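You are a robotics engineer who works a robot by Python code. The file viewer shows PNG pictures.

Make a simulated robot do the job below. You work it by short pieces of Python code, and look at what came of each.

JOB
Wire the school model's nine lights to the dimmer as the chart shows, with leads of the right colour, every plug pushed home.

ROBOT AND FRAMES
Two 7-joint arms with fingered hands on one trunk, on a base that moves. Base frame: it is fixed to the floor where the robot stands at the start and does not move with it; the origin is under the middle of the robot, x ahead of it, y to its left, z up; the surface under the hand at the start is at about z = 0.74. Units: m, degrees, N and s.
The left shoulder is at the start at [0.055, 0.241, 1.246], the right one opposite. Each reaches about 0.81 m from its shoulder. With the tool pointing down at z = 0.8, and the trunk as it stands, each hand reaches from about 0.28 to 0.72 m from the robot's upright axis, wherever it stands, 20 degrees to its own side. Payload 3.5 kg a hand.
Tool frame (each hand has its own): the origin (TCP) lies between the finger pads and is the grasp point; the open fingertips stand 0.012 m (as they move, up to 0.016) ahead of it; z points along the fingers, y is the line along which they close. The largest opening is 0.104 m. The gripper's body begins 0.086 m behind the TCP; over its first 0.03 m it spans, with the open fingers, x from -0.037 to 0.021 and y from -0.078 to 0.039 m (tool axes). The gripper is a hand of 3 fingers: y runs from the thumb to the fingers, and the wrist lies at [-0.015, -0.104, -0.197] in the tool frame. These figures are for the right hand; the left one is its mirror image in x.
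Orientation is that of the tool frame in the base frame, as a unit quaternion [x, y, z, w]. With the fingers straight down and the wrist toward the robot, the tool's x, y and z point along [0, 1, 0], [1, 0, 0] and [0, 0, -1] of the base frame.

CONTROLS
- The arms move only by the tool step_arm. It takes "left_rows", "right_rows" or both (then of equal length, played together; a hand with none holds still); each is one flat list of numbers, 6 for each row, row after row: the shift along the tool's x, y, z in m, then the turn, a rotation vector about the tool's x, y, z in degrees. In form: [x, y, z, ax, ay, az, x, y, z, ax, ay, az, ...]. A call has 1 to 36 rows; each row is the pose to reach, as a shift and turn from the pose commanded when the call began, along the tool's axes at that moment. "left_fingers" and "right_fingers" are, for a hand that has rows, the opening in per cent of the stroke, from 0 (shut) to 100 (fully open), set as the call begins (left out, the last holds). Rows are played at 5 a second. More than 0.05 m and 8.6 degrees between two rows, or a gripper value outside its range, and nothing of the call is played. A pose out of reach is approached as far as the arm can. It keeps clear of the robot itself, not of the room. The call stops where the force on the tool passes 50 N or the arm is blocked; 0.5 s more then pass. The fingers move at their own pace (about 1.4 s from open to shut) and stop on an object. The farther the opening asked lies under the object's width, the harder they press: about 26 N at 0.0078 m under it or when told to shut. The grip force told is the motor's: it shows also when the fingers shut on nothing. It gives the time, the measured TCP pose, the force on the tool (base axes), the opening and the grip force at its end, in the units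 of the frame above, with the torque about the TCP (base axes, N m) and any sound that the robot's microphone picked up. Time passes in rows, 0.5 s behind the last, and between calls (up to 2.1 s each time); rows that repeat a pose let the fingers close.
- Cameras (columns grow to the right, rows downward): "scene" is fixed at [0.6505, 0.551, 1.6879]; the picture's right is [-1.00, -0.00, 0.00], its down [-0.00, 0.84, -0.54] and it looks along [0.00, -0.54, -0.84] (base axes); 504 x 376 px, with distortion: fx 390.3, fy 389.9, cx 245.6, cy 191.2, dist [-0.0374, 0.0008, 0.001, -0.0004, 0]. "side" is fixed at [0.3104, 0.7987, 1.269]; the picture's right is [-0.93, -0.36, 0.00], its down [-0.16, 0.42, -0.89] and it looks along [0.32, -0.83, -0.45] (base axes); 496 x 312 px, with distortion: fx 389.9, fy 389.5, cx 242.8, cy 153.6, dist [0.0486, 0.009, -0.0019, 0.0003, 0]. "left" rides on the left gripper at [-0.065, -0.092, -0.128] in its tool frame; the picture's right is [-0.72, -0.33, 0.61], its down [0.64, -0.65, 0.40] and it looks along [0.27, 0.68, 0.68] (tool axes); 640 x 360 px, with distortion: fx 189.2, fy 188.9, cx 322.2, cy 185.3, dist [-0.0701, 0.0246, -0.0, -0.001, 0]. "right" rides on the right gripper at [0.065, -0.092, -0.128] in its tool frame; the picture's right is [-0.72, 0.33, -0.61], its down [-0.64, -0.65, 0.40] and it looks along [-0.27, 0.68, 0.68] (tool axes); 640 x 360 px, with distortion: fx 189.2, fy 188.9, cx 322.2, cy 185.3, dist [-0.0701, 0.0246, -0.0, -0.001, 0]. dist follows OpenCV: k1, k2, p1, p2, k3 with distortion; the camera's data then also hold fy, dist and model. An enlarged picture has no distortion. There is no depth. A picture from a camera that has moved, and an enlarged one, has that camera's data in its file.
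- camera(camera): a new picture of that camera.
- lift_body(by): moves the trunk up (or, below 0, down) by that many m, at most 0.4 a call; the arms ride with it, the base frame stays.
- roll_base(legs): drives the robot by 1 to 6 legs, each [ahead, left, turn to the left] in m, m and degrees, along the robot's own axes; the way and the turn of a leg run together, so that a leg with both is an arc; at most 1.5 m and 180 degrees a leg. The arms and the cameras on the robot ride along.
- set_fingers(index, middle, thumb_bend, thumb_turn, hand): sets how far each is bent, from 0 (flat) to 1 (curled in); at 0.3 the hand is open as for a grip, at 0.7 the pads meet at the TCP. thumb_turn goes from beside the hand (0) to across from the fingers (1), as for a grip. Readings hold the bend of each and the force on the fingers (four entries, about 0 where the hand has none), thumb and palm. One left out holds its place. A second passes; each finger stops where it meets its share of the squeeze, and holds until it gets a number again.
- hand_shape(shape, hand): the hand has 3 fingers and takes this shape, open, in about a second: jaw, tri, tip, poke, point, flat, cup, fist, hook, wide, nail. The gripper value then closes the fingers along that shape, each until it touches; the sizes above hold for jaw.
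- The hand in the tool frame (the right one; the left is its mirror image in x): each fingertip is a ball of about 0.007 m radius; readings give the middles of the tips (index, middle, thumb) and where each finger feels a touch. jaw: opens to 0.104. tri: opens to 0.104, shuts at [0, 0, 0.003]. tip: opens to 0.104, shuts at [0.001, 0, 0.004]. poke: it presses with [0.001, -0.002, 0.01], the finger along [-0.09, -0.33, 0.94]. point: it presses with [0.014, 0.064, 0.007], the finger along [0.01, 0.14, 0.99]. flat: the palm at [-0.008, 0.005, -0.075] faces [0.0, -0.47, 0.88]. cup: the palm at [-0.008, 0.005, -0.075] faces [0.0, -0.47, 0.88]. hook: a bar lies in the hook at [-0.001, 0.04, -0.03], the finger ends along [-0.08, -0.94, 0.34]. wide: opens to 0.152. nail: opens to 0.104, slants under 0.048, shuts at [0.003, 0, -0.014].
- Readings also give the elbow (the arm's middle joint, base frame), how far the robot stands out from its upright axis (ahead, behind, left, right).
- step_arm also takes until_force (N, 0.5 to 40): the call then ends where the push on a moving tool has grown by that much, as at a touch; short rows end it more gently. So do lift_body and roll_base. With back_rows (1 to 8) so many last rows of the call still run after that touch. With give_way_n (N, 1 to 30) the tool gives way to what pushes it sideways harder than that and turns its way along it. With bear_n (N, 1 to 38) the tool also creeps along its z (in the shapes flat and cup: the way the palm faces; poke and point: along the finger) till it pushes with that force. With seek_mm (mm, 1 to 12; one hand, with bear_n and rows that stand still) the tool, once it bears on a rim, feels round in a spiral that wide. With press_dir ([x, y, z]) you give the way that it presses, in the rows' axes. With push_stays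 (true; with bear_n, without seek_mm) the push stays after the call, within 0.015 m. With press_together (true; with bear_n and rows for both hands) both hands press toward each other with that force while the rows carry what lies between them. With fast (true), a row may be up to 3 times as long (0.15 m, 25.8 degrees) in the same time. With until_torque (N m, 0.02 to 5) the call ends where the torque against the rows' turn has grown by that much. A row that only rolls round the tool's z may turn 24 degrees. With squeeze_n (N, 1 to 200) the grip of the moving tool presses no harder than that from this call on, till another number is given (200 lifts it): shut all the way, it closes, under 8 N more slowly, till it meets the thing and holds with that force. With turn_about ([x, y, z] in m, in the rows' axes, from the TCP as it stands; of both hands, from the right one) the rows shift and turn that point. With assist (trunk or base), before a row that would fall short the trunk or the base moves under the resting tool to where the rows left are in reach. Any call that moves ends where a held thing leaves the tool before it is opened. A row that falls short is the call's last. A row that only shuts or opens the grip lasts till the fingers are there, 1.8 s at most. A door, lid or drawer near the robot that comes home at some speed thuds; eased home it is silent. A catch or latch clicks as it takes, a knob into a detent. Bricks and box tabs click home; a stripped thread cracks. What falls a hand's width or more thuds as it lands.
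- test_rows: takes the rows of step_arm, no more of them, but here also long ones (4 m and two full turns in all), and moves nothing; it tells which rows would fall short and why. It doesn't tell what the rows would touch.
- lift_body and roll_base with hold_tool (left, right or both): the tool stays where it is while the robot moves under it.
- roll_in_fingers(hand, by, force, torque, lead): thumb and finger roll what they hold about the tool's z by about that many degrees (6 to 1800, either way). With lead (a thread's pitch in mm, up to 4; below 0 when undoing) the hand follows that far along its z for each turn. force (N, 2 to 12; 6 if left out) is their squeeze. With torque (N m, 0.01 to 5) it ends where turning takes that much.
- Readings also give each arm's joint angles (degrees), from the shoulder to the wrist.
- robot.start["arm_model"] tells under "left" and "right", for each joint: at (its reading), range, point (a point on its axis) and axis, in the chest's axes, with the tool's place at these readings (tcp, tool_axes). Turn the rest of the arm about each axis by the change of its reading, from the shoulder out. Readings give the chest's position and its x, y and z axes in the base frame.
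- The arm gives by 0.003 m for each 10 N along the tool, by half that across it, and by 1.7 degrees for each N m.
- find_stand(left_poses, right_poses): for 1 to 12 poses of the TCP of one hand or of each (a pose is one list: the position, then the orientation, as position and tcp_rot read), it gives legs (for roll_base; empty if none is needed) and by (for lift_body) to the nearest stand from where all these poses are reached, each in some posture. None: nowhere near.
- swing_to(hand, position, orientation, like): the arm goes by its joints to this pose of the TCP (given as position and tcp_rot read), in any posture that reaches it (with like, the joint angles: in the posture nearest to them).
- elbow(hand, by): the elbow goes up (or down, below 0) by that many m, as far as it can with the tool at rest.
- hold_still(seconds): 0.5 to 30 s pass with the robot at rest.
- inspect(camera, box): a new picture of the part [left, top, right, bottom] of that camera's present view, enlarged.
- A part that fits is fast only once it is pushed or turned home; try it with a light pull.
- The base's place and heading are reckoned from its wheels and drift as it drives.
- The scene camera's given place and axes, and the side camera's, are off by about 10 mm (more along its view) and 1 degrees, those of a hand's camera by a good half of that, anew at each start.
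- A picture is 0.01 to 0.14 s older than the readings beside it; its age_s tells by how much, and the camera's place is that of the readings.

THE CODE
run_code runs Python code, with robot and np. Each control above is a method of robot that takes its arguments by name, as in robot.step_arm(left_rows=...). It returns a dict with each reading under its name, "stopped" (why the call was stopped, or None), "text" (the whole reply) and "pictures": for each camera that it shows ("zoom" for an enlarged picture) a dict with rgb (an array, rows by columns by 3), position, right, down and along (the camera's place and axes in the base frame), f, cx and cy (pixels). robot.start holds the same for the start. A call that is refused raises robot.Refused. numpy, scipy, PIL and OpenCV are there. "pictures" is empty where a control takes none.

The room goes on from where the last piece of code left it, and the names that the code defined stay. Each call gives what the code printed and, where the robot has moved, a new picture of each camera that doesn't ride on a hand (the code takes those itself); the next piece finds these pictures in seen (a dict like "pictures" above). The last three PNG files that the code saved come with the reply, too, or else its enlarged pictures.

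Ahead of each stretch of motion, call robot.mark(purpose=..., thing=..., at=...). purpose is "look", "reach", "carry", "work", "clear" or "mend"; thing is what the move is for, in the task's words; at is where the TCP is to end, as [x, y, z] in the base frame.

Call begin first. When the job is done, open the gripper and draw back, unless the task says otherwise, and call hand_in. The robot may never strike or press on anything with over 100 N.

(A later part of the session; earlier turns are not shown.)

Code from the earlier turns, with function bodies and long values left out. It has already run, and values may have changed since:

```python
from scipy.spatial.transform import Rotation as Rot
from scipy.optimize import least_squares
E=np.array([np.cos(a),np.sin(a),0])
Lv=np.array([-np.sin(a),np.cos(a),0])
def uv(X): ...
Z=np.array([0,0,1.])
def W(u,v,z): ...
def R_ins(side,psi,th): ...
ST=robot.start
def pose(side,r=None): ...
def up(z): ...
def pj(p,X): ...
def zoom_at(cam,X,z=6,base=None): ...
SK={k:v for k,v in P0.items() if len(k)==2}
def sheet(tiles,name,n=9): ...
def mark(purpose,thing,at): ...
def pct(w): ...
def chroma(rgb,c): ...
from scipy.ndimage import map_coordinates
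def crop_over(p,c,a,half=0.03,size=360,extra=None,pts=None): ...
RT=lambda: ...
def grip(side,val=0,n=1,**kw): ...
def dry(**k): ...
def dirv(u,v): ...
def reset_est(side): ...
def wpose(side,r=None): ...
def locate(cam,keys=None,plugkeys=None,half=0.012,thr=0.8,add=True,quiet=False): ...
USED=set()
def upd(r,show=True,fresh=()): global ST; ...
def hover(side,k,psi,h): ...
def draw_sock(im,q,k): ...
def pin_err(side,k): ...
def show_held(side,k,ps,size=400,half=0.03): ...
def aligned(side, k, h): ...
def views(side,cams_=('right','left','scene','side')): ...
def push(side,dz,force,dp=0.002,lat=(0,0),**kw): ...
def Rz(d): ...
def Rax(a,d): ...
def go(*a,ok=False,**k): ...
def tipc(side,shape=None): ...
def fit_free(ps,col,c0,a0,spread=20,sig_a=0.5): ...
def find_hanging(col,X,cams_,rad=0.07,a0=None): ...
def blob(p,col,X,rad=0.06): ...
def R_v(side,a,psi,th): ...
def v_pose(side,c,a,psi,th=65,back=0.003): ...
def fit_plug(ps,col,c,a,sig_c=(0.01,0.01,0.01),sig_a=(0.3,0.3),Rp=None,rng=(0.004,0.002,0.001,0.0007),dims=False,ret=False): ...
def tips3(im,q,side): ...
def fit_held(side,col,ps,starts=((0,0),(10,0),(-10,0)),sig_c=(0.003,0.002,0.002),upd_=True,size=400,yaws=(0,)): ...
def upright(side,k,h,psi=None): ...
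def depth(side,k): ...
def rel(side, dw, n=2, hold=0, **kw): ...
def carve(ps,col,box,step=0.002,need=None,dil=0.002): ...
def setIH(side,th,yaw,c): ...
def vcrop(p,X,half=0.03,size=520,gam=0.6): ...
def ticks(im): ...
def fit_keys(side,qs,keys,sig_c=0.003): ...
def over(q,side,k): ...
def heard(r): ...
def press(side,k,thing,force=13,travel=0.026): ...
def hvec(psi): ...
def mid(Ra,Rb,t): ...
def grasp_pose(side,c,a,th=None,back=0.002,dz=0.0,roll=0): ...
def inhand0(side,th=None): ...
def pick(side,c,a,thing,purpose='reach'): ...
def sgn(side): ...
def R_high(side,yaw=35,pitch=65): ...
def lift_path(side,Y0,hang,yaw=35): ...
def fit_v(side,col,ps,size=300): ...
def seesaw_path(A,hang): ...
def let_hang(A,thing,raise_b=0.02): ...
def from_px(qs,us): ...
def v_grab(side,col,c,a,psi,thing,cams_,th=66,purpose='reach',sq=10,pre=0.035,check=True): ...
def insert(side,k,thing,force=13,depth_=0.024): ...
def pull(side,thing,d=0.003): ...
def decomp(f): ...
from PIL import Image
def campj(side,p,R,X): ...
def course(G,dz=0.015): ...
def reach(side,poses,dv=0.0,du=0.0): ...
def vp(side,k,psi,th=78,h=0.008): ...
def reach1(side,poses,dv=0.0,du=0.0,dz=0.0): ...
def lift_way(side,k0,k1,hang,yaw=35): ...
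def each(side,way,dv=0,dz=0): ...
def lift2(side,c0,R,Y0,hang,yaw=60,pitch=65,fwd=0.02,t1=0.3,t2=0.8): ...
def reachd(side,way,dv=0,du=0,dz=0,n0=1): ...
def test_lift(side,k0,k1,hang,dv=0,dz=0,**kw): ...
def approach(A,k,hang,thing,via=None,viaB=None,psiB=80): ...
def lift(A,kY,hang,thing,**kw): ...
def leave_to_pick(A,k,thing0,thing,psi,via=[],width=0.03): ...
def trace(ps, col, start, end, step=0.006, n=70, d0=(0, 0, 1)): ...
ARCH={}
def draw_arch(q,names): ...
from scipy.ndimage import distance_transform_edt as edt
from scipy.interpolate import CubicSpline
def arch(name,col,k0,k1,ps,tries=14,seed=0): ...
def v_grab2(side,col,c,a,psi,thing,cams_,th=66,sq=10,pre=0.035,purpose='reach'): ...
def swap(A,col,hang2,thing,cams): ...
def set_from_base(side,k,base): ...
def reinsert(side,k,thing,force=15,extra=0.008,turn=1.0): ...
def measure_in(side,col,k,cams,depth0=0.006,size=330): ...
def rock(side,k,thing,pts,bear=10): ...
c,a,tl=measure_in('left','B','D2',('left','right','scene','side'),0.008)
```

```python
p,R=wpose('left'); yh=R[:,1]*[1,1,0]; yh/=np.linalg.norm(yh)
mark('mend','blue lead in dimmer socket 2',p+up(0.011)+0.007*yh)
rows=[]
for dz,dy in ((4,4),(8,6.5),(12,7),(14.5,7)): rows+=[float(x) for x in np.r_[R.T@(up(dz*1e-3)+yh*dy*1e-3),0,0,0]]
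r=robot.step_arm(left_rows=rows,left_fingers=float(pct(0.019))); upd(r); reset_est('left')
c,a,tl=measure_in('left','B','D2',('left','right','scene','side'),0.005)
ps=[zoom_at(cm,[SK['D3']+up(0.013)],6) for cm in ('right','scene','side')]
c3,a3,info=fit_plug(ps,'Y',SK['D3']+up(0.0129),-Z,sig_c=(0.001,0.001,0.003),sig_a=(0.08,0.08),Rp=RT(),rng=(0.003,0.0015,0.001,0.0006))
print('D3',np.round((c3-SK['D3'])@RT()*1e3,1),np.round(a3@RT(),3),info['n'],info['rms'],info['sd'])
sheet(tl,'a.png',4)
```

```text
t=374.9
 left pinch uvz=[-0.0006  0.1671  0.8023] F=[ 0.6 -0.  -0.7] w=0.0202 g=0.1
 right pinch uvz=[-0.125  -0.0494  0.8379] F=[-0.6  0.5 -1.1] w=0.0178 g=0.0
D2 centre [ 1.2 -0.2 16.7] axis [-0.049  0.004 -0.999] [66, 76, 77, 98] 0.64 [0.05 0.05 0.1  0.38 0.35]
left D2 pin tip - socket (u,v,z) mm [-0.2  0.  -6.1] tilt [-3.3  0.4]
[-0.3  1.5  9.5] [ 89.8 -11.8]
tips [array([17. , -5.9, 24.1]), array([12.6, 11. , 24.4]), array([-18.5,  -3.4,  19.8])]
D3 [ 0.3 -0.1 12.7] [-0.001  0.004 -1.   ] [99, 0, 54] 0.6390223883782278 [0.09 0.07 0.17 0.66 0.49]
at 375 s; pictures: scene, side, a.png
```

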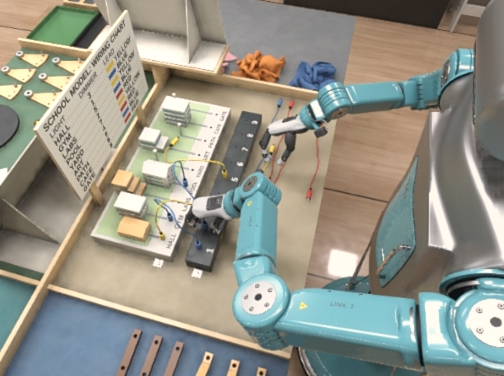

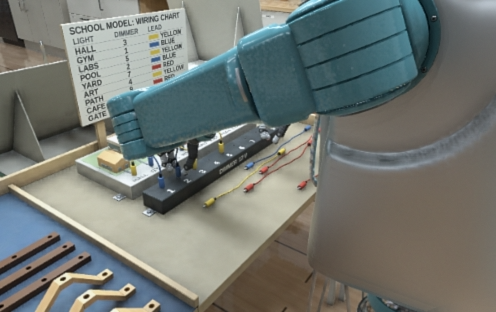

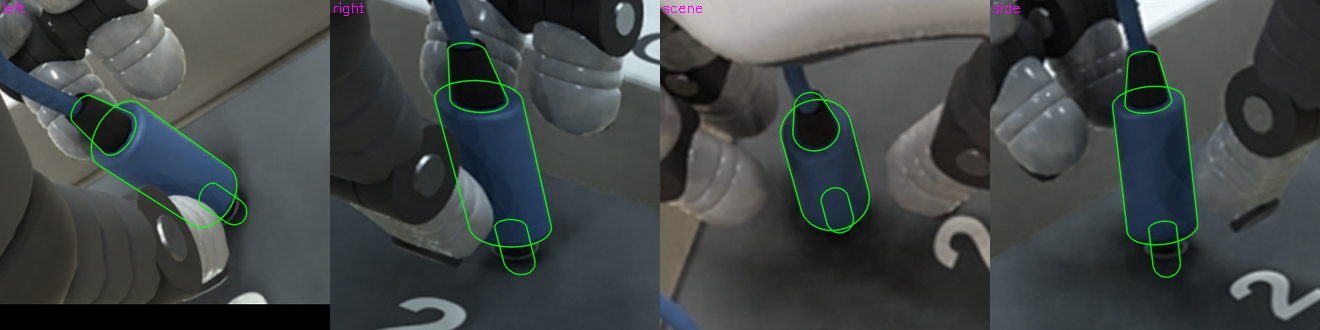

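```python
mark('mend','blue lead in dimmer socket 2',wpose('left')[0])
r=grip('left',0,n=4,squeeze_n=11); print(r['left_fingertips'],r['left_finger forces'])
ok,r=reinsert('left','D2','blue lead into dimmer socket 2',force=17,extra=0.014,turn=0.0)
if ok:
    if pull('left','blue lead in dimmer socket 2')>-1.5: pull('left','blue lead in dimmer socket 2')
c,a,tl=measure_in('left','B','D2',('left','right','scene','side'),0.009)
sheet(tl,'a.png',4); print(ST['left_touch'],ST['left_fingertips'])
```

```text
t=376.8
 left pinch uvz=[-0.0013  0.1675  0.802 ] F=[-0.8  0.4  0.2] w=0.0034 g=9.1
 right pinch uvz=[-0.125  -0.0494  0.8379] F=[-0.   0.1 -0.2] w=0.0178 g=0.0
  >> left_touch: [[-0.0061, 0.007, 0.0029], [0.0037, 0.0049, 0.0035], [-0.0012, -0.0052, 0.0032]]
[[-0.0089, 0.0092, 0.0035], [0.0092, 0.0062, 0.0041], [0.0001, -0.0097, 0.0031]] [4.1, 4.9, 0.0, 0.0, 8.0, 0.0]
left D2 pin tip - socket (u,v,z) mm [-0.2  0.  -6.1] tilt [-3.3  0.4]
shift of grip [-1.4  0.2 -0.1]
D2 depth by reading 10.9 F [-4.2  1.6  4.6] [7.5, 7.4, 0.0, 0.1, 12.1, 0.0] [] stopped in row 10 (left hand): the force on the tool changed
D2 centre [ 2.6 -0.8 15.9] axis [-0.044  0.081 -0.996] [52, 61, 24, 28] 0.79 [0.14 0.11 0.18 0.84 0.65]
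left D2 pin tip - socket (u,v,z) mm [-0.5  0.3 -6.8] tilt [-5.9  3.4]
[-1.2  4.8  5.2] [ 86.2 -13.6]
tips [array([ 9.4, -8.3, 17.7]), array([-3.2,  8.6, 19.3]), array([-11.1,  -2.7,  15.7])]
[[-0.0072, 0.008, 0.0047], [0.0047, 0.0042, 0.0023], [0.0006, -0.003, 0.0043]] [[-0.0097, 0.0111, 0.0043], [0.0093, 0.0022, 0.0016], [-0.0004, -0.008, 0.0035]]
at 379 s; pictures: scene, side, a.png
```

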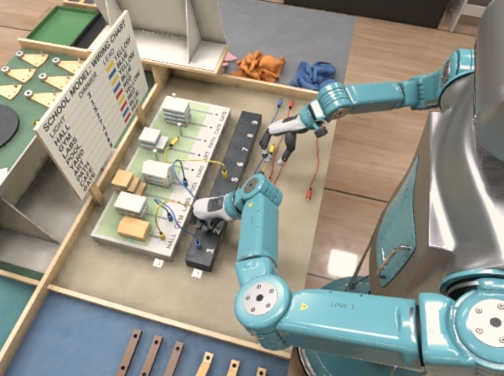

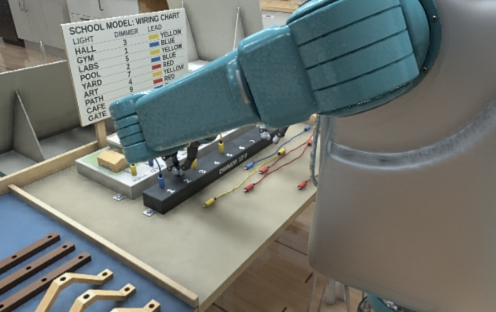

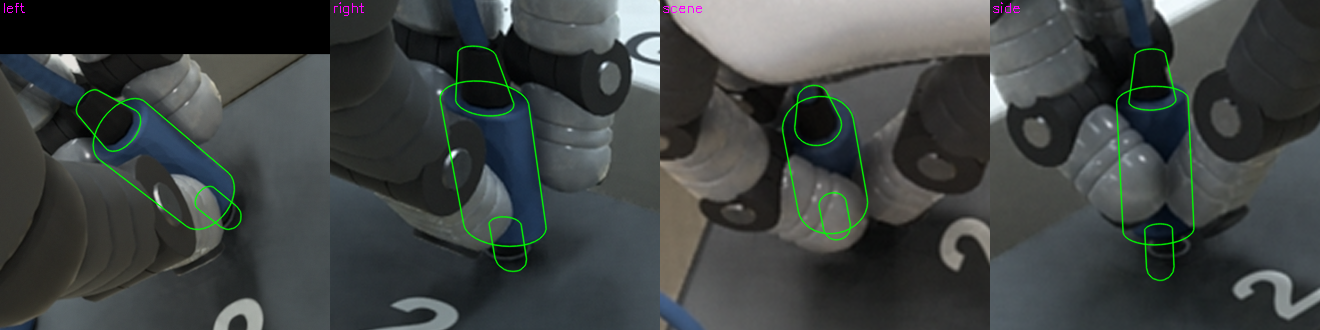

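```python
def Fuv(side,key='_ft_force'): return np.round(np.array(ST[side+key])@RT(),1)
def yield_press(side,k,thing,bear=14,n=8,gw=1.0):
    p,R=wpose(side); mark('work',thing,p-up(0.005)); p0,R0=pose(side)
    r=robot.step_arm(**{side+'_rows':[0.0]*6*n},bear_n=bear,give_way_n=gw,press_dir=[float(x) for x in R.T@-Z])
    upd(r,False); reset_est(side); p1,R1=pose(side,r)
    print(k,'moved',np.round((p1-p0)@RT()*1e3,1),'turned',np.round(Rot.from_matrix(R1@R0.T).as_rotvec(degrees=True)@RT(),1),'F',Fuv(side),r[side+'_finger forces'],heard(r),r['stopped'],'t',r['t'])
    return any('snap' in x for x in heard(r)),r
mark('mend','blue lead in dimmer socket 2',wpose('left')[0]-0.0035*E)
r=rel('left',-0.0033*E+0.001*Lv,n=2,hold=1); upd(r,False); reset_est('left'); print(Fuv('left'),heard(r),r['t'])
ok=any('snap' in x for x in heard(r))
if not ok: ok,r=yield_press('left','D2','blue lead into dimmer socket 2',bear=14)
c,a,tl=measure_in('left','B','D2',('left','right','scene','side'),0.008)
sheet(tl,'a.png',4); print(ST['left_touch'],ST['left_fingertips'])
```

```text
[-0.  -1.6  3.3] [] 380.0
D2 moved [-3.1  2.  -7.5] turned [-0.  -0.3 -0. ] F [-1.2  0.1 12.7] [9.5, 7.7, 0.1, 0.0, 11.5, 0.0] ['heard: snap'] None t 382.0
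D2 centre [ 0.8 -0.9 12.2] axis [ 0.026  0.079 -0.997] [39, 63, 25, 35] 0.87 [0.14 0.11 0.16 0.81 0.65]
left D2 pin tip - socket (u,v,z) mm [ -0.1   0.6 -10.6] tilt [-1.  4.]
[-1.6  6.7  3. ] [86.4 -9.2]
tips [array([ 7.7, -8.5, 10. ]), array([-5.9,  8.3, 12.2]), array([-13.3,  -2.2,  11.8])]
[[-0.0072, 0.0089, 0.0031], [0.0041, 0.005, -0.0002], [-0.0001, -0.001, 0.0031]] [[-0.0104, 0.0123, 0.006], [0.0087, 0.0025, 0.0024], [-0.0003, -0.0067, 0.0013]]
at 382 s; pictures: scene, side, a.png
```

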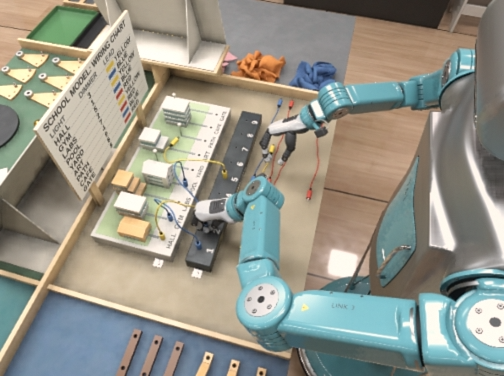

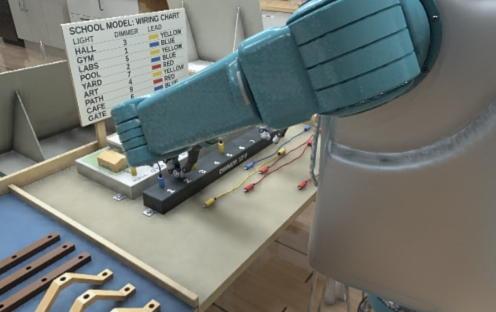

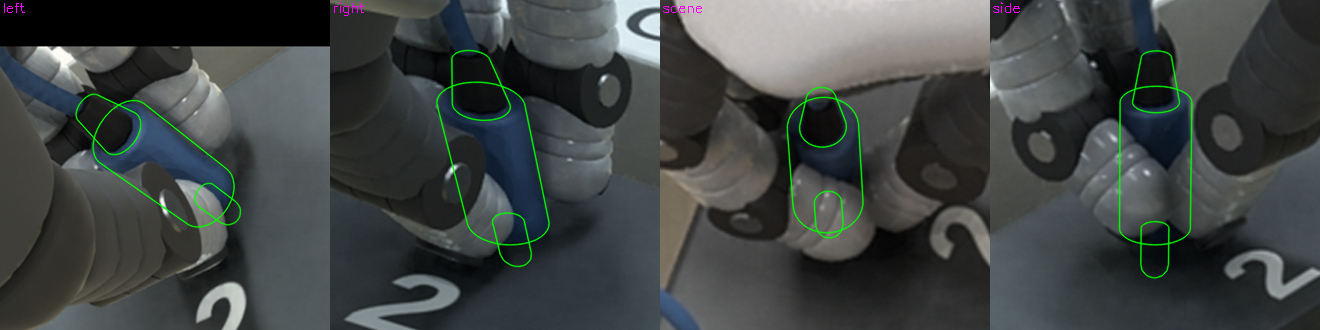

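```python
if pull('left','blue lead in dimmer socket 2')>-1.5: pull('left','blue lead in dimmer socket 2')
USED.add('D2')
X=W(0.12,-0.03,0.80)
ps2=[zoom_at('right',[X],3),zoom_at('scene',[X],5),zoom_at('left',[X],3)]
im=Image.new('RGB',(1280,740))
im.paste(Image.fromarray(ps2[0]['rgb']),(0,0)); im.paste(Image.fromarray(ps2[2]['rgb']),(640,0))
im.paste(Image.fromarray(ps2[1]['rgb']),(0,362)); im.paste(Image.fromarray(zoom_at('side',[X],4)['rgb']),(640,362)); im.save('a.png')
```

```text
pull [ 0.6 -2.1  0. ] []
pull [ 0.4 -0.8 -0. ] []
at 384 s; pictures: scene, side, a.png
```

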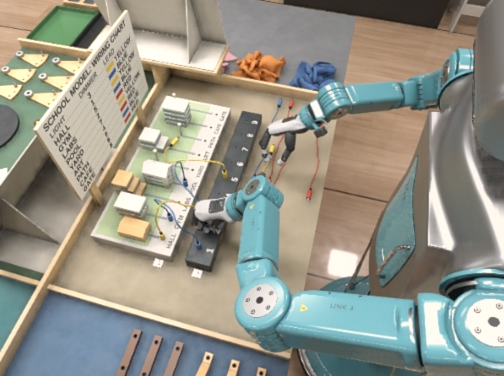

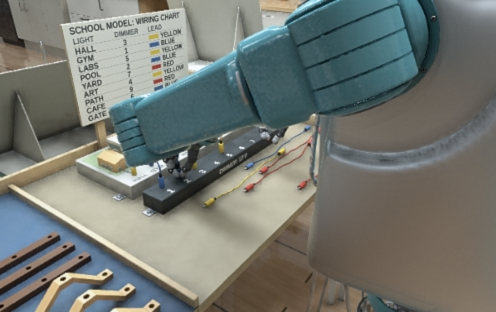

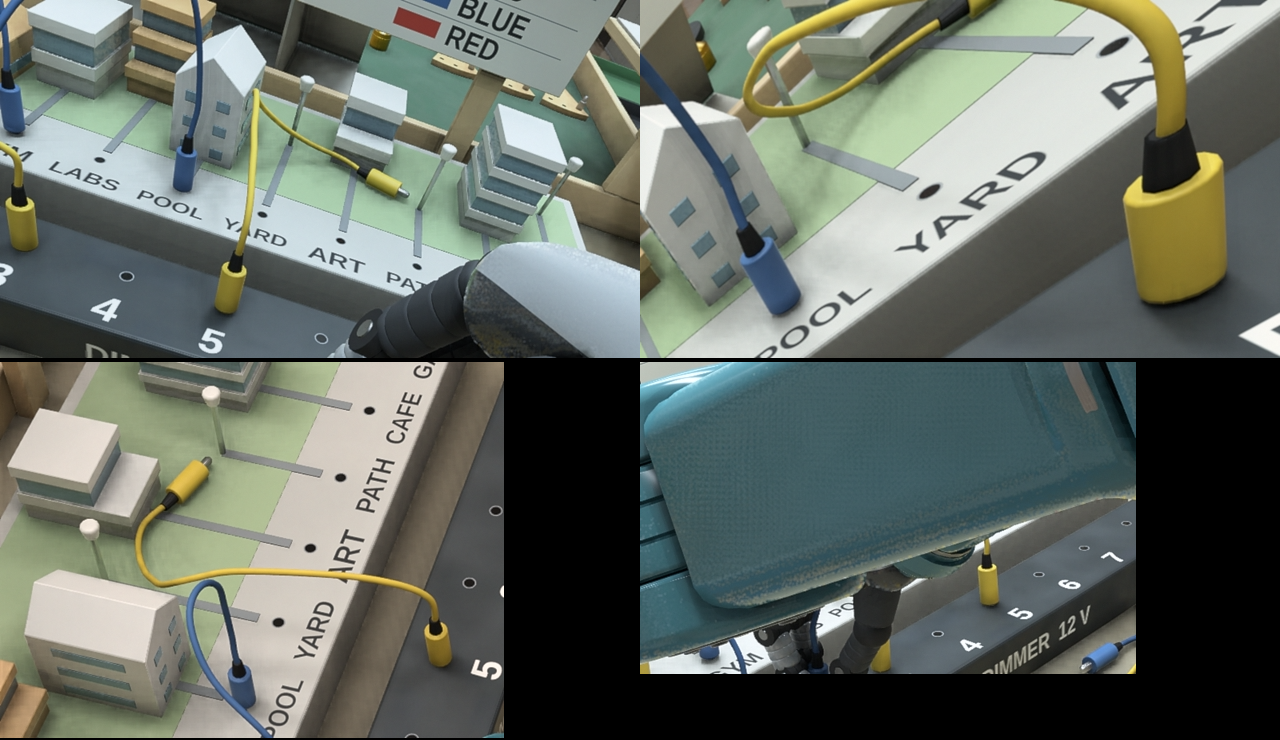

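```python
print(ST['left_fingertips'],ST['left_finger forces'],ST.get('left_touch'),ST['left_width'],ST['left_gripper_force'])
c,a,tl=measure_in('left','B','D2',('left','right','scene','side'),0.009)
sheet(tl,'a.png',4)
```

```text
[[-0.01, 0.0121, 0.0045], [0.0091, 0.0025, 0.0027], [-0.0001, -0.0065, 0.0034]] [7.7, 5.5, 0.0, 0.0, 6.3, 0.0] [[-0.0072, 0.0091, 0.0035], [0.0041, 0.0053, 0.0005], [-0.0015, -0.0013, 0.003]] 0.0003 8.1
D2 centre [ 0.3 -0.1 12.4] axis [ 0.045  0.058 -0.997] [35, 60, 26, 35] 0.83 [0.14 0.11 0.16 0.83 0.7 ]
left D2 pin tip - socket (u,v,z) mm [  0.1   0.3 -10.5] tilt [0.6 1.7]
[-1.6  6.1  4.1] [89.1 -7.8]
tips [array([ 7.3, -7.5, 12.8]), array([-5.8,  9.4, 13.4]), array([-12.7,  -1.2,  11.2])]
at 384 s; pictures: a.png
```

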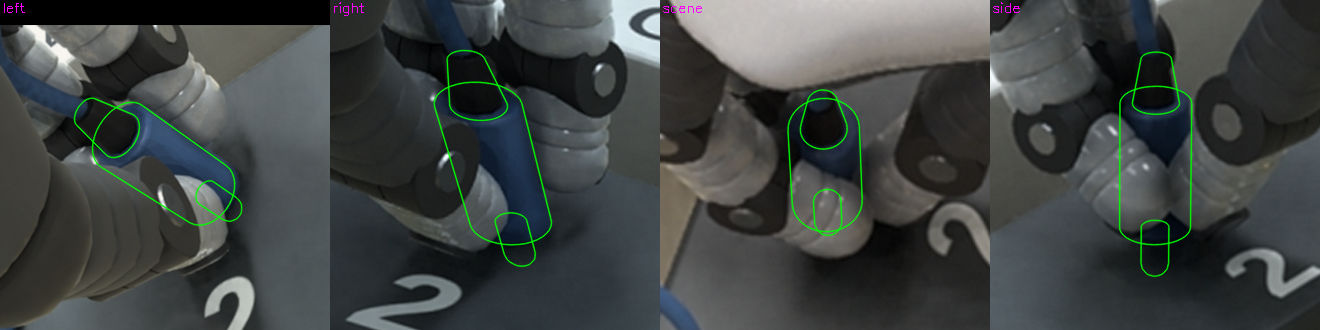

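```python
r=rel('left',up(0.003),n=1,hold=2); upd(r,False); reset_est('left'); print(Fuv('left','_mean force'),heard(r))
cY,aY=None,None
ps2=[zoom_at(cm,[W(0.155,-0.085,0.787)],6) for cm in ('right','scene','left')]
cY,aY=fit_free(ps2,'Y',W(0.155,-0.085,0.787),-Lv)
arch_ps=[zoom_at('right',[X],2.5),zoom_at('scene',[X],4),zoom_at('left',[X],1.5)]
sheet([crop_over(q,cY,aY,size=400,half=0.06) for q in ps2],'a.png',3)
```

```text
[-0.3 -0.8 -2.1] []
plug at [ 0.1563 -0.0831  0.7873] axis [-0.09 -0.71  0.7 ] [0, 0, 24] 0.12 [3.21 1.94 1.72 2.5  2.14]
at 385 s; pictures: scene, side, a.png
```

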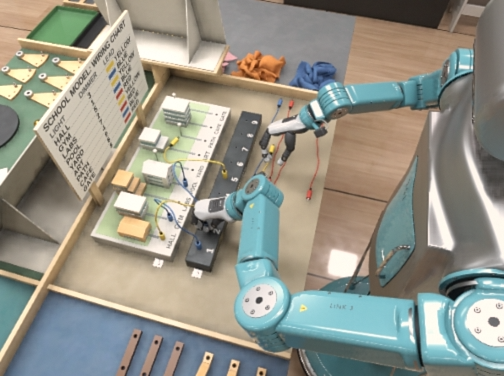

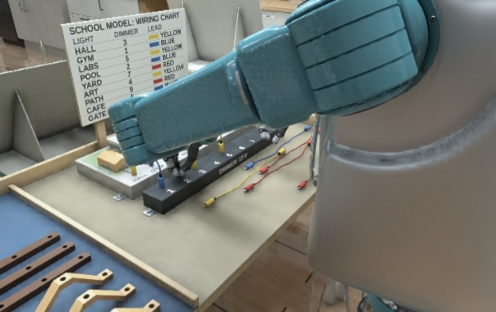

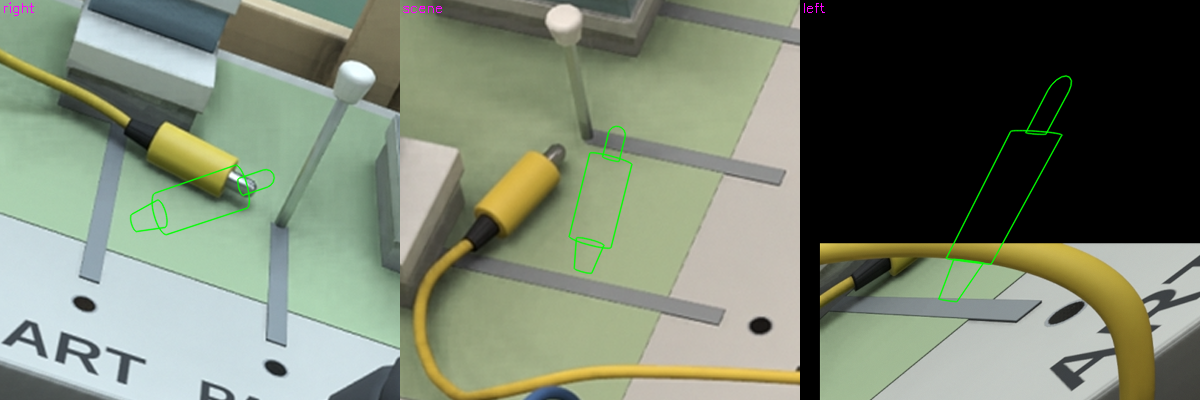

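```python
cY,aY=fit_free(ps2[:2],'Y',W(0.172,-0.080,0.7865),(-Lv*0.95-E*0.3)/np.linalg.norm([0.95,0.3]))
def cordfit(name,col,A0,A1,ps,inits,L=0.283,m=7):
    Dm=[edt(~(chroma(p['rgb'],col)>{'B':0.17,'R':0.17,'Y':0.23}[col])) for p in ps]
    tt=np.linspace(0,1,m+2); ts=np.linspace(0,1,50)
    def curve(x): return CubicSpline(tt,np.vstack([A0,x.reshape(m,3),A1]))(ts)
    def F(x):
        X=curve(x); r=[]
        for p,D in zip(ps,Dm):
            u=pj(p,X); mm=((X-p['position'])@p['along'])/p['f']*1e3
            ok=(u[:,0]>=0)&(u[:,1]>=0)&(u[:,0]<D.shape[1]-1)&(u[:,1]<D.shape[0]-1)
            d=map_coordinates(D,[u[:,1],u[:,0]],order=1,mode='nearest')*mm
            r.append(np.where(ok,np.sqrt(4*np.log1p(d**2/4)+1e-6),1.0))
        seg=np.linalg.norm(np.diff(X,axis=0),axis=1)
        r.append((seg-seg.mean())*1e3*1.0); r.append([(seg.sum()-L)*1e3*0.15]); r.append(np.diff(X,2,axis=0).ravel()*1e3*0.8)
        return np.concatenate(r)
    best=None; rng=np.random.default_rng(1)
    for pts in inits:
        Q=np.vstack([A0,pts,A1]); s=np.r_[0,np.cumsum(np.linalg.norm(np.diff(Q,axis=0),axis=1))]; x0=CubicSpline(s/s[-1],Q)(tt[1:-1])
        for j in range(4):
            s_=least_squares(F,(x0+rng.normal(size=x0.shape)*0.005*(j>0)).ravel(),x_scale=0.01,max_nfev=40,diff_step=3e-4)
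            if best is None or s_.cost<best.cost: best=s_
    X=curve(best.x); ARCH[name]=X
    print(name,'cost %.0f'%best.cost,'len %.3f'%np.linalg.norm(np.diff(X,axis=0),axis=1).sum(),[tuple(np.round(uv(x),3).tolist()) for x in X[4::5]])
cordfit('Yc','Y',SK['D5']+up(0.035),cY-aY*0.022,arch_ps,[[W(0.01,0,0.84),W(0.06,0.005,0.845),W(0.125,0.012,0.83),W(0.155,-0.02,0.805)]])
sheet([draw_arch(q,['Yc']) for q in arch_ps],'a.png',3)
```

```text
plug at [ 0.1739 -0.0773  0.7841] axis [-0.17 -0.98 -0.06] [56, 9] 0.69 [0.51 0.18 0.3  1.56 1.14]
Yc cost 154 len 0.287 [(0.006, -0.001, 0.833), (0.029, 0.005, 0.848), (0.059, 0.012, 0.854), (0.089, 0.017, 0.853), (0.115, 0.02, 0.844), (0.143, 0.023, 0.831), (0.163, 0.013, 0.813), (0.18, -0.009, 0.798), (0.191, -0.033, 0.79), (0.178, -0.056, 0.785)]
at 385 s; pictures: a.png
```

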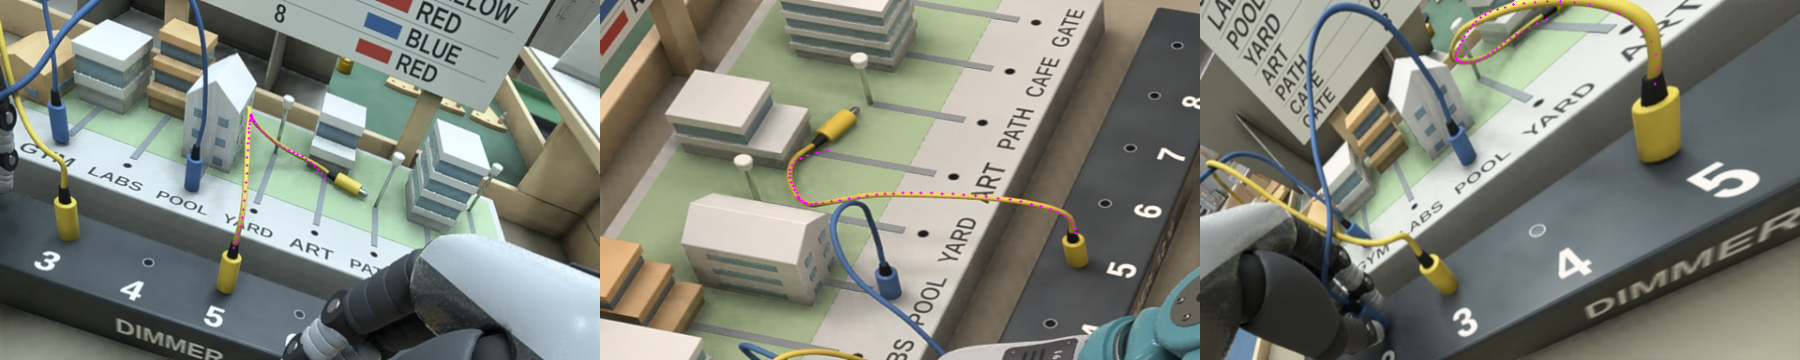

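```python
X=W(0.03,0.17,0.87)
ps=[zoom_at('right',[X],2.5),zoom_at('scene',[X],5),zoom_at('left',[X],1.2),zoom_at('side',[X],4)]
sheet([crop_over(q,X,None,half=0.10,size=330) for q in ps],'a.png',4)
pl,Rl=wpose('left'); print(uv(pl),np.round(Rl.T@RT(),2))
```

```text
[-0.0074  0.167   0.7991] [[-0.19  0.98  0.01]
 [ 0.97  0.18  0.14]
 [ 0.14  0.04 -0.99]]
at 385 s; pictures: a.png
```

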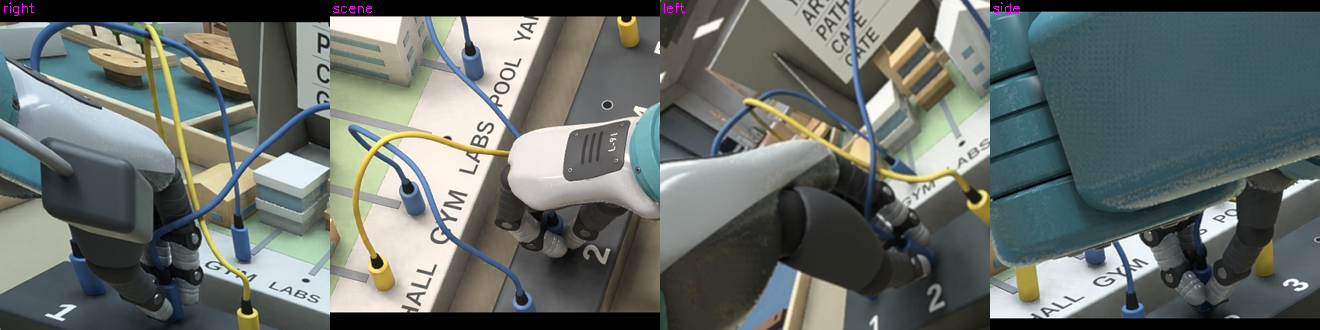

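```python
pl,Rl=wpose('left'); pr,Rr=wpose('right')
RB=R_ins('left',-88,66); waitL=(W(-0.10,0.15,0.835),RB)
wl=[(pl+up(0.016)+0.004*E,Rl),(pl+up(0.03)-0.006*E+0.022*Lv,Rl),(pl+up(0.048)-0.05*E+0.022*Lv,mid(Rl,RB,0.4)),waitL]
RR=R_ins('right',48,70); pre=(W(0.02,-0.015,0.905),RR)
wr=[(pr+up(0.012),Rr),(pr+up(0.03)+0.02*E,mid(Rr,RR,0.2)),(W(-0.04,-0.035,0.90),mid(Rr,RR,0.7)),pre]
t=dry(left=wl,right=wr,dp=0.02,da=6); print(t)
if 'every row' in t:
    mark('clear','blue lead in dimmer socket 2',waitL[0])
    r=grip('left',pct(0.02),n=2)
    mark('mend','yellow lead for LABS',pre[0])
    go(left=wl,right=wr,dp=0.02,da=6,rf=pct(0.032),lf=pct(0.028))
    locate('left'); locate('right')
    X=W(0.06,0.08,0.85)
    aps=[zoom_at('right',[X],1.2),zoom_at('scene',[X],3.5),zoom_at('left',[X],1.5),zoom_at('side',[X],3)]
    cordfit('Bc','B',SK['D2']+up(0.035),SK['M4']+up(0.035),aps,[[W(0.005,0.16,0.87),W(0.05,0.11,0.93),W(0.09,0.06,0.87)]])
    cordfit('Yc','Y',SK['D5']+up(0.035),cY-aY*0.022,aps[:3],[ARCH['Yc'][5:-5:5]])
    sheet([draw_arch(q,['Yc','Bc']) for q in aps],'a.png',2)
```

```text
10 rows: every row is in reach
t=387.3
 left pinch uvz=[-0.0069  0.1671  0.7956] F=[ 0.1 -0.2 -2. ] w=0.0214 g=0.0
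 right pinch uvz=[-0.125  -0.0494  0.8379] F=[0.1 0.  0. ] w=0.0178 g=0.1
t=389.8
 left pinch uvz=[-0.1002  0.1498  0.8325] F=[ 0.4 -0.7 -0.6] w=0.0294 g=0.2
 right pinch uvz=[ 0.0201 -0.0143  0.9011] F=[ 0.4 -0.3 -0.2] w=0.0298 g=0.2
left located by D4 D6 M3 D7 M5 D8 M7 D9 M8 M9 | res 0.21 tcp shift [-0.   0.9  0.8] turn [ 0.08 -0.12 -0.08]
right located by D4 D6 M3 M6 | res 0.32 tcp shift [ 0.8  0.9 -0.2] turn [ 0.05 -0.05  0.02]
Bc cost 168 len 0.287 [(0.005, 0.159, 0.841), (0.021, 0.145, 0.859), (0.043, 0.134, 0.873), (0.065, 0.127, 0.888), (0.084, 0.114, 0.903), (0.096, 0.093, 0.914), (0.099, 0.072, 0.906), (0.098, 0.058, 0.88), (0.097, 0.054, 0.848), (0.097, 0.056, 0.814)]
Yc cost 643 len 0.290 [(-0.002, 0.005, 0.834), (-0.001, 0.015, 0.861), (0.017, 0.018, 0.868), (0.048, 0.015, 0.857), (0.077, 0.012, 0.848), (0.104, 0.001, 0.836), (0.133, -0.012, 0.823), (0.164, -0.025, 0.812), (0.186, -0.04, 0.799), (0.178, -0.056, 0.785)]
at 390 s; pictures: scene, side, a.png
```

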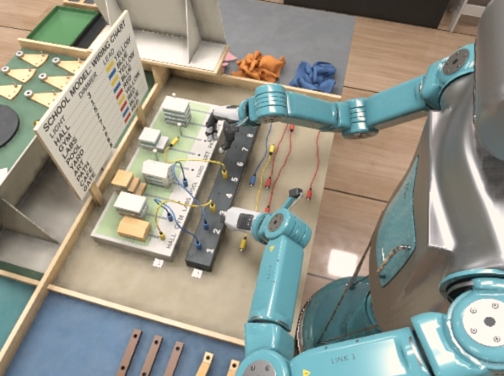

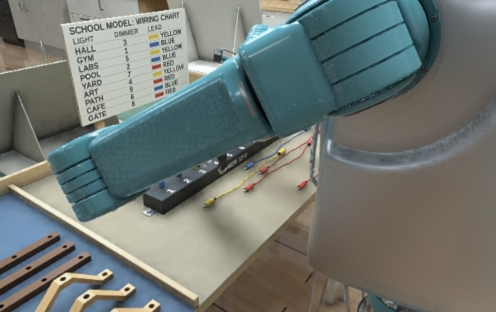

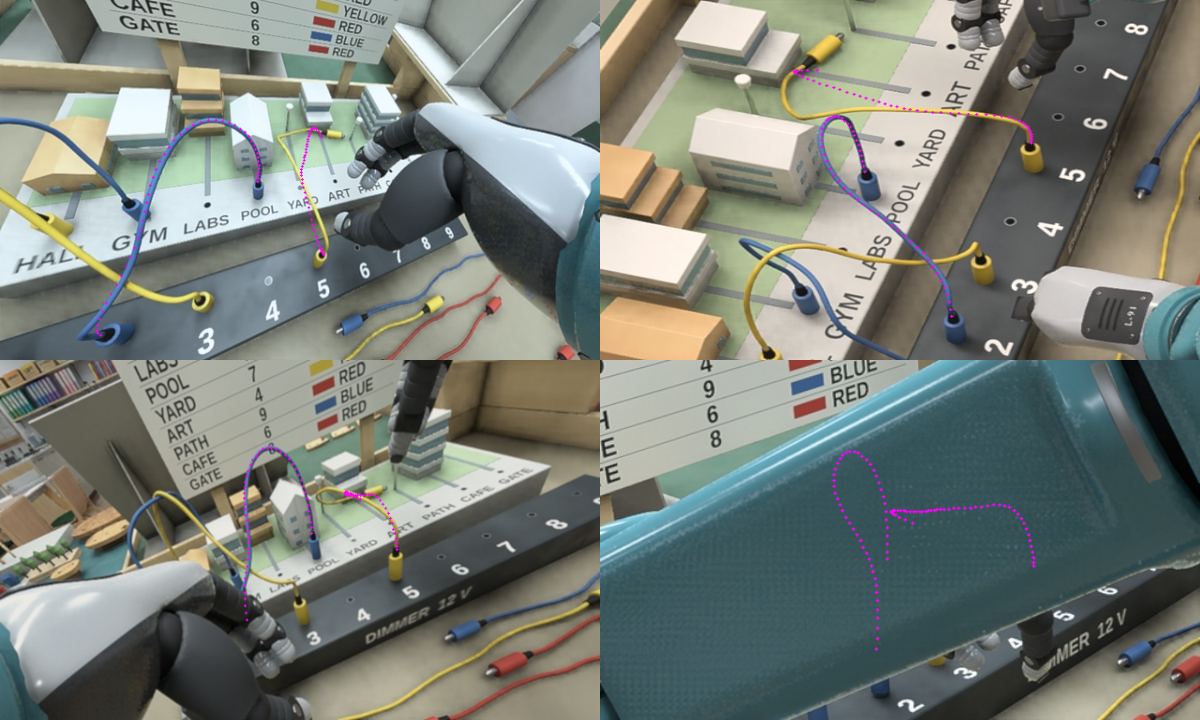

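```python
gp=tipc('right','tri'); g=(W(0.05,0.011,0.834)-RR@gp,RR)
mark('mend','yellow cord for LABS',g[0])
go(right=[(g[0]+up(0.03)-0.008*E-0.006*Lv,RR),g],dp=0.02)
X=W(0.05,0.011,0.845)
ps=[zoom_at(cm,[X],z) for cm,z in (('right',3),('scene',6),('left',5))]
sheet([crop_over(q,X,None,half=0.055,size=400) for q in ps],'a.png',3)
```

```text
t=391.1
 left pinch uvz=[-0.1002  0.1508  0.8334] F=[-0.1 -0.3 -0.4] w=0.0294 g=0.0
 right pinch uvz=[0.0499 0.0107 0.8339] F=[-0.2  0.1  0.9] w=0.0298 g=0.1
at 391 s; pictures: scene, side, a.png
```

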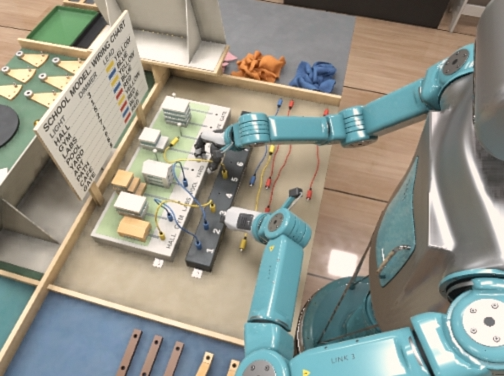

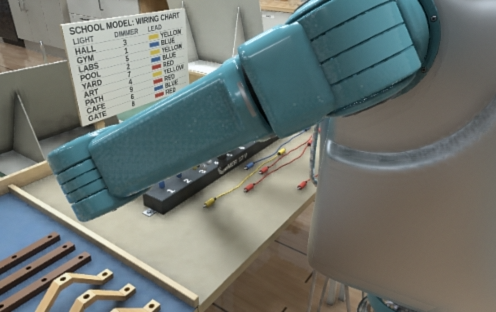

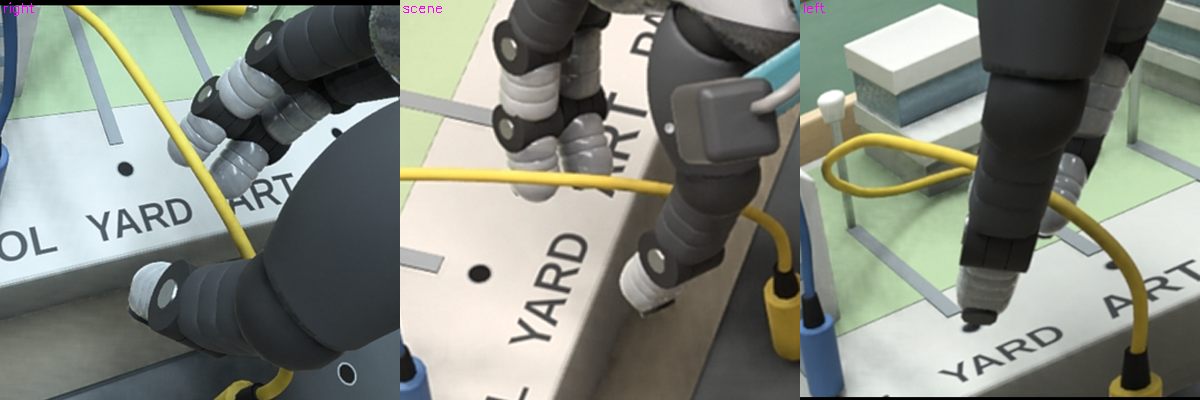

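```python
mark('mend','yellow cord for LABS',wpose('right')[0])
r=grip('right',0,n=4,squeeze_n=5); print(r['right_fingertips'],r['right_finger forces'])
def ringpose(u,v,z,psi,th): 
    R=R_ins('right',psi,th); return (W(u,v,z)-R@gp,R)
wr=[ringpose(0.04,0.003,0.885,52,68),ringpose(0.02,-0.008,0.935,65,62),ringpose(-0.01,-0.012,0.955,82,52),ringpose(-0.06,-0.012,0.94,95,44)]
print(dry(right=wr,dp=0.012,da=4))
ps=[zoom_at(cm,[X],z) for cm,z in (('right',3),('scene',6),('left',5))]
sheet([crop_over(q,X,None,half=0.055,size=400) for q in ps],'a.png',3)
```

```text
t=393.1
 left pinch uvz=[-0.1002  0.1508  0.8334] F=[ 0.1  0.1 -0.1] w=0.0294 g=0.0
 right pinch uvz=[0.0499 0.0107 0.8339] F=[-0.1  0.1 -0.1] w=0.0000 g=5.2
[[0.0101, 0.0007, 0.0043], [-0.0087, 0.0022, 0.0034], [0.0001, -0.0054, 0.003]] [0.0, 0.0, 0.0, 0.0, 0.1, 0.0]
19 rows: every row is in reach
at 393 s; pictures: scene, side, a.png
```

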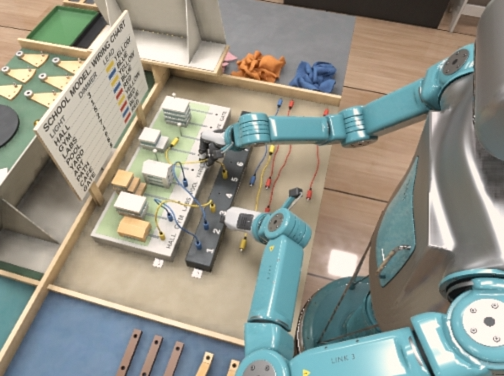

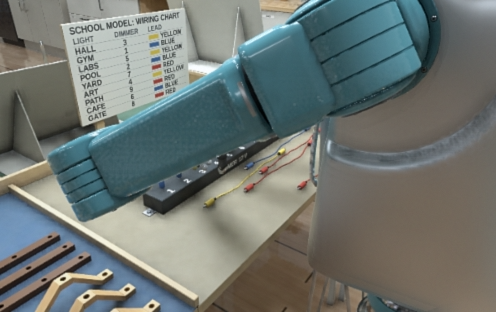

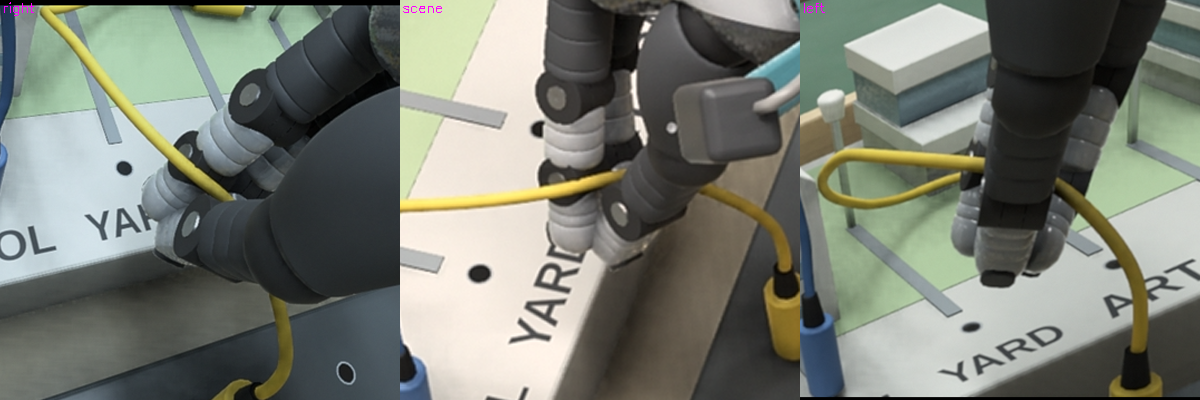

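```python
wr=[ringpose(0.045,0.018,0.875,50,58),ringpose(0.03,0.026,0.915,65,45),ringpose(-0.005,0.03,0.938,86,39)]
print(dry(right=wr,dp=0.006,da=3))
mark('mend','yellow cord for LABS',wr[-1][0])
r=go(right=wr,dp=0.006,da=3,until_force=2.5)
print(r['stopped'])
X=W(0.03,0.03,0.86)
ps=[zoom_at(cm,[X],z) for cm,z in (('right',1.5),('scene',4),('left',2))]
sheet([crop_over(q,X,None,half=0.13,size=430) for q in ps],'a.png',3)
```

```text
22 rows: every row is in reach
t=396.4
 left pinch uvz=[-0.1002  0.1508  0.8334] F=[0.1 0.2 0.1] w=0.0294 g=0.0
 right pinch uvz=[0.039  0.0205 0.8934] F=[ 0.1 -0.6 -1.9] w=0.0000 g=4.9
  >> stopped in row 12 (right hand): the force on the tool changed by as much as was asked; the commanded pose now lies on the row's line, as far along as the tool got
stopped in row 12 (right hand): the force on the tool changed by as much as was asked; the commanded pose now lies on the row's line, as far along as the tool got
at 397 s; pictures: scene, side, a.png
```

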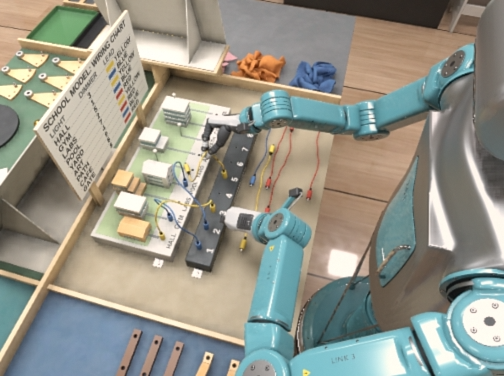

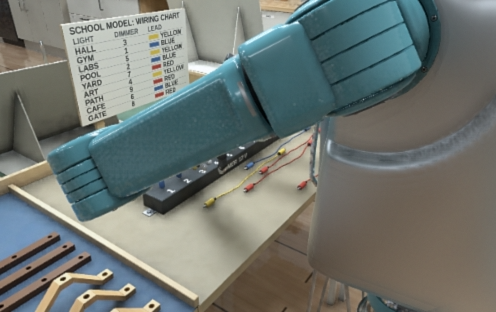

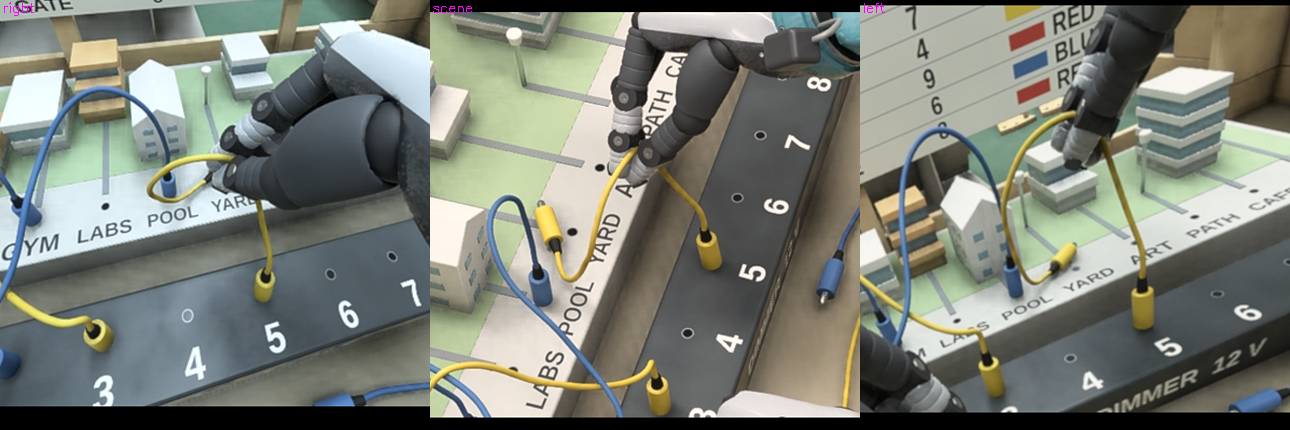

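```python
pr,Rr=wpose('right')
mark('mend','yellow cord for LABS',pr-up(0.012))
go(right=[(pr-up(0.012),Rr)],dp=0.006,rf=pct(0.032),hold=2,test=False)
locate('right')
X=W(0.05,0.03,0.84)
aps=[zoom_at(cm,[X],z) for cm,z in (('right',2),('scene',5),('left',2.5))]
sheet([crop_over(q,X,None,half=0.10,size=430) for q in aps],'a.png',3)
```

```text
t=397.9
 left pinch uvz=[-0.1002  0.1508  0.8334] F=[-0.1 -0.2 -0.6] w=0.0294 g=0.1
 right pinch uvz=[0.039  0.0208 0.8815] F=[0.1 0.  0.2] w=0.0301 g=0.0
right located by D4 D6 M3 D7 | res 0.06 tcp shift [0.6 0.4 0.6] turn [ 0.02 -0.04 -0.04]
at 398 s; pictures: scene, side, a.png
```

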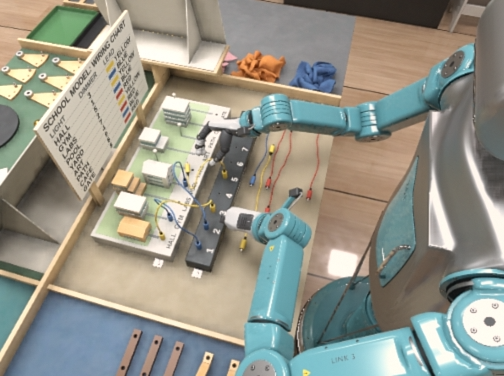

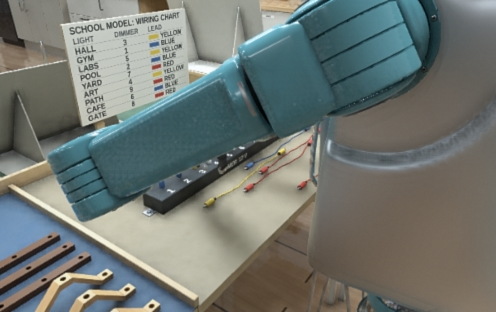

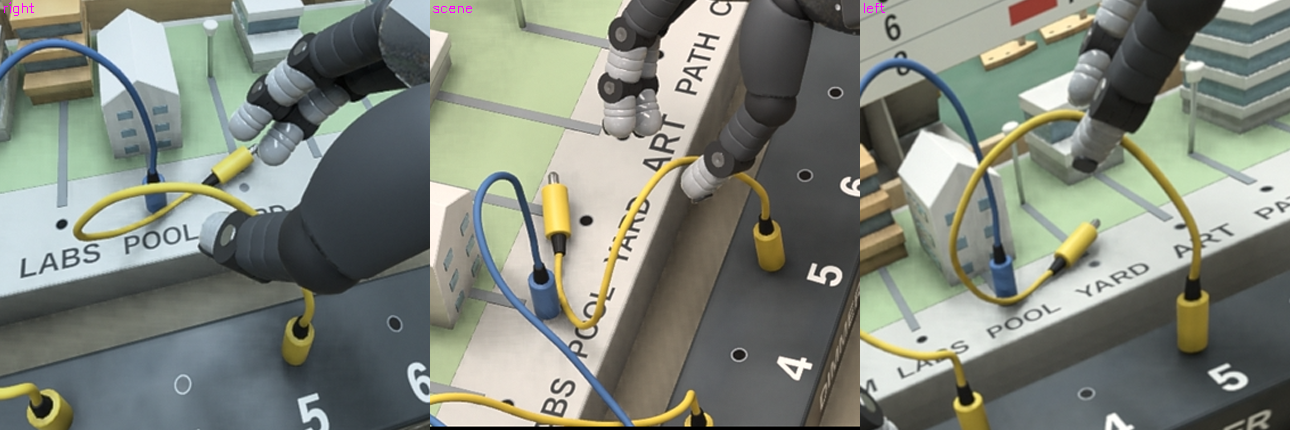

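```python
ps2=[zoom_at(cm,[W(0.108,0.0,0.787)],6) for cm in ('right','scene','left')]
cY,aY=fit_free(ps2,'Y',W(0.110,0.002,0.7865),dirv(0.4,-0.9)/np.linalg.norm(dirv(0.4,-0.9)))
cordfit('Yc','Y',SK['D5']+up(0.035),cY-aY*0.022,aps,[[W(0.005,0.005,0.85),W(0.025,0.03,0.88),W(0.045,0.065,0.87),W(0.06,0.085,0.83),W(0.08,0.06,0.795)]])
sheet([draw_arch(q,['Yc']) for q in aps],'a.png',3)
```

```text
plug at [0.11   0.0046 0.7876] axis [ 0.38 -0.9   0.19] [100, 99, 97] 0.54 [0.1  0.1  0.11 0.59 1.16]
Yc cost 98 len 0.290 [(0.001, 0.002, 0.837), (0.015, 0.01, 0.863), (0.03, 0.028, 0.883), (0.04, 0.055, 0.889), (0.045, 0.079, 0.873), (0.051, 0.089, 0.847), (0.061, 0.084, 0.821), (0.075, 0.07, 0.799), (0.09, 0.052, 0.784), (0.102, 0.025, 0.783)]
at 398 s; pictures: a.png
```

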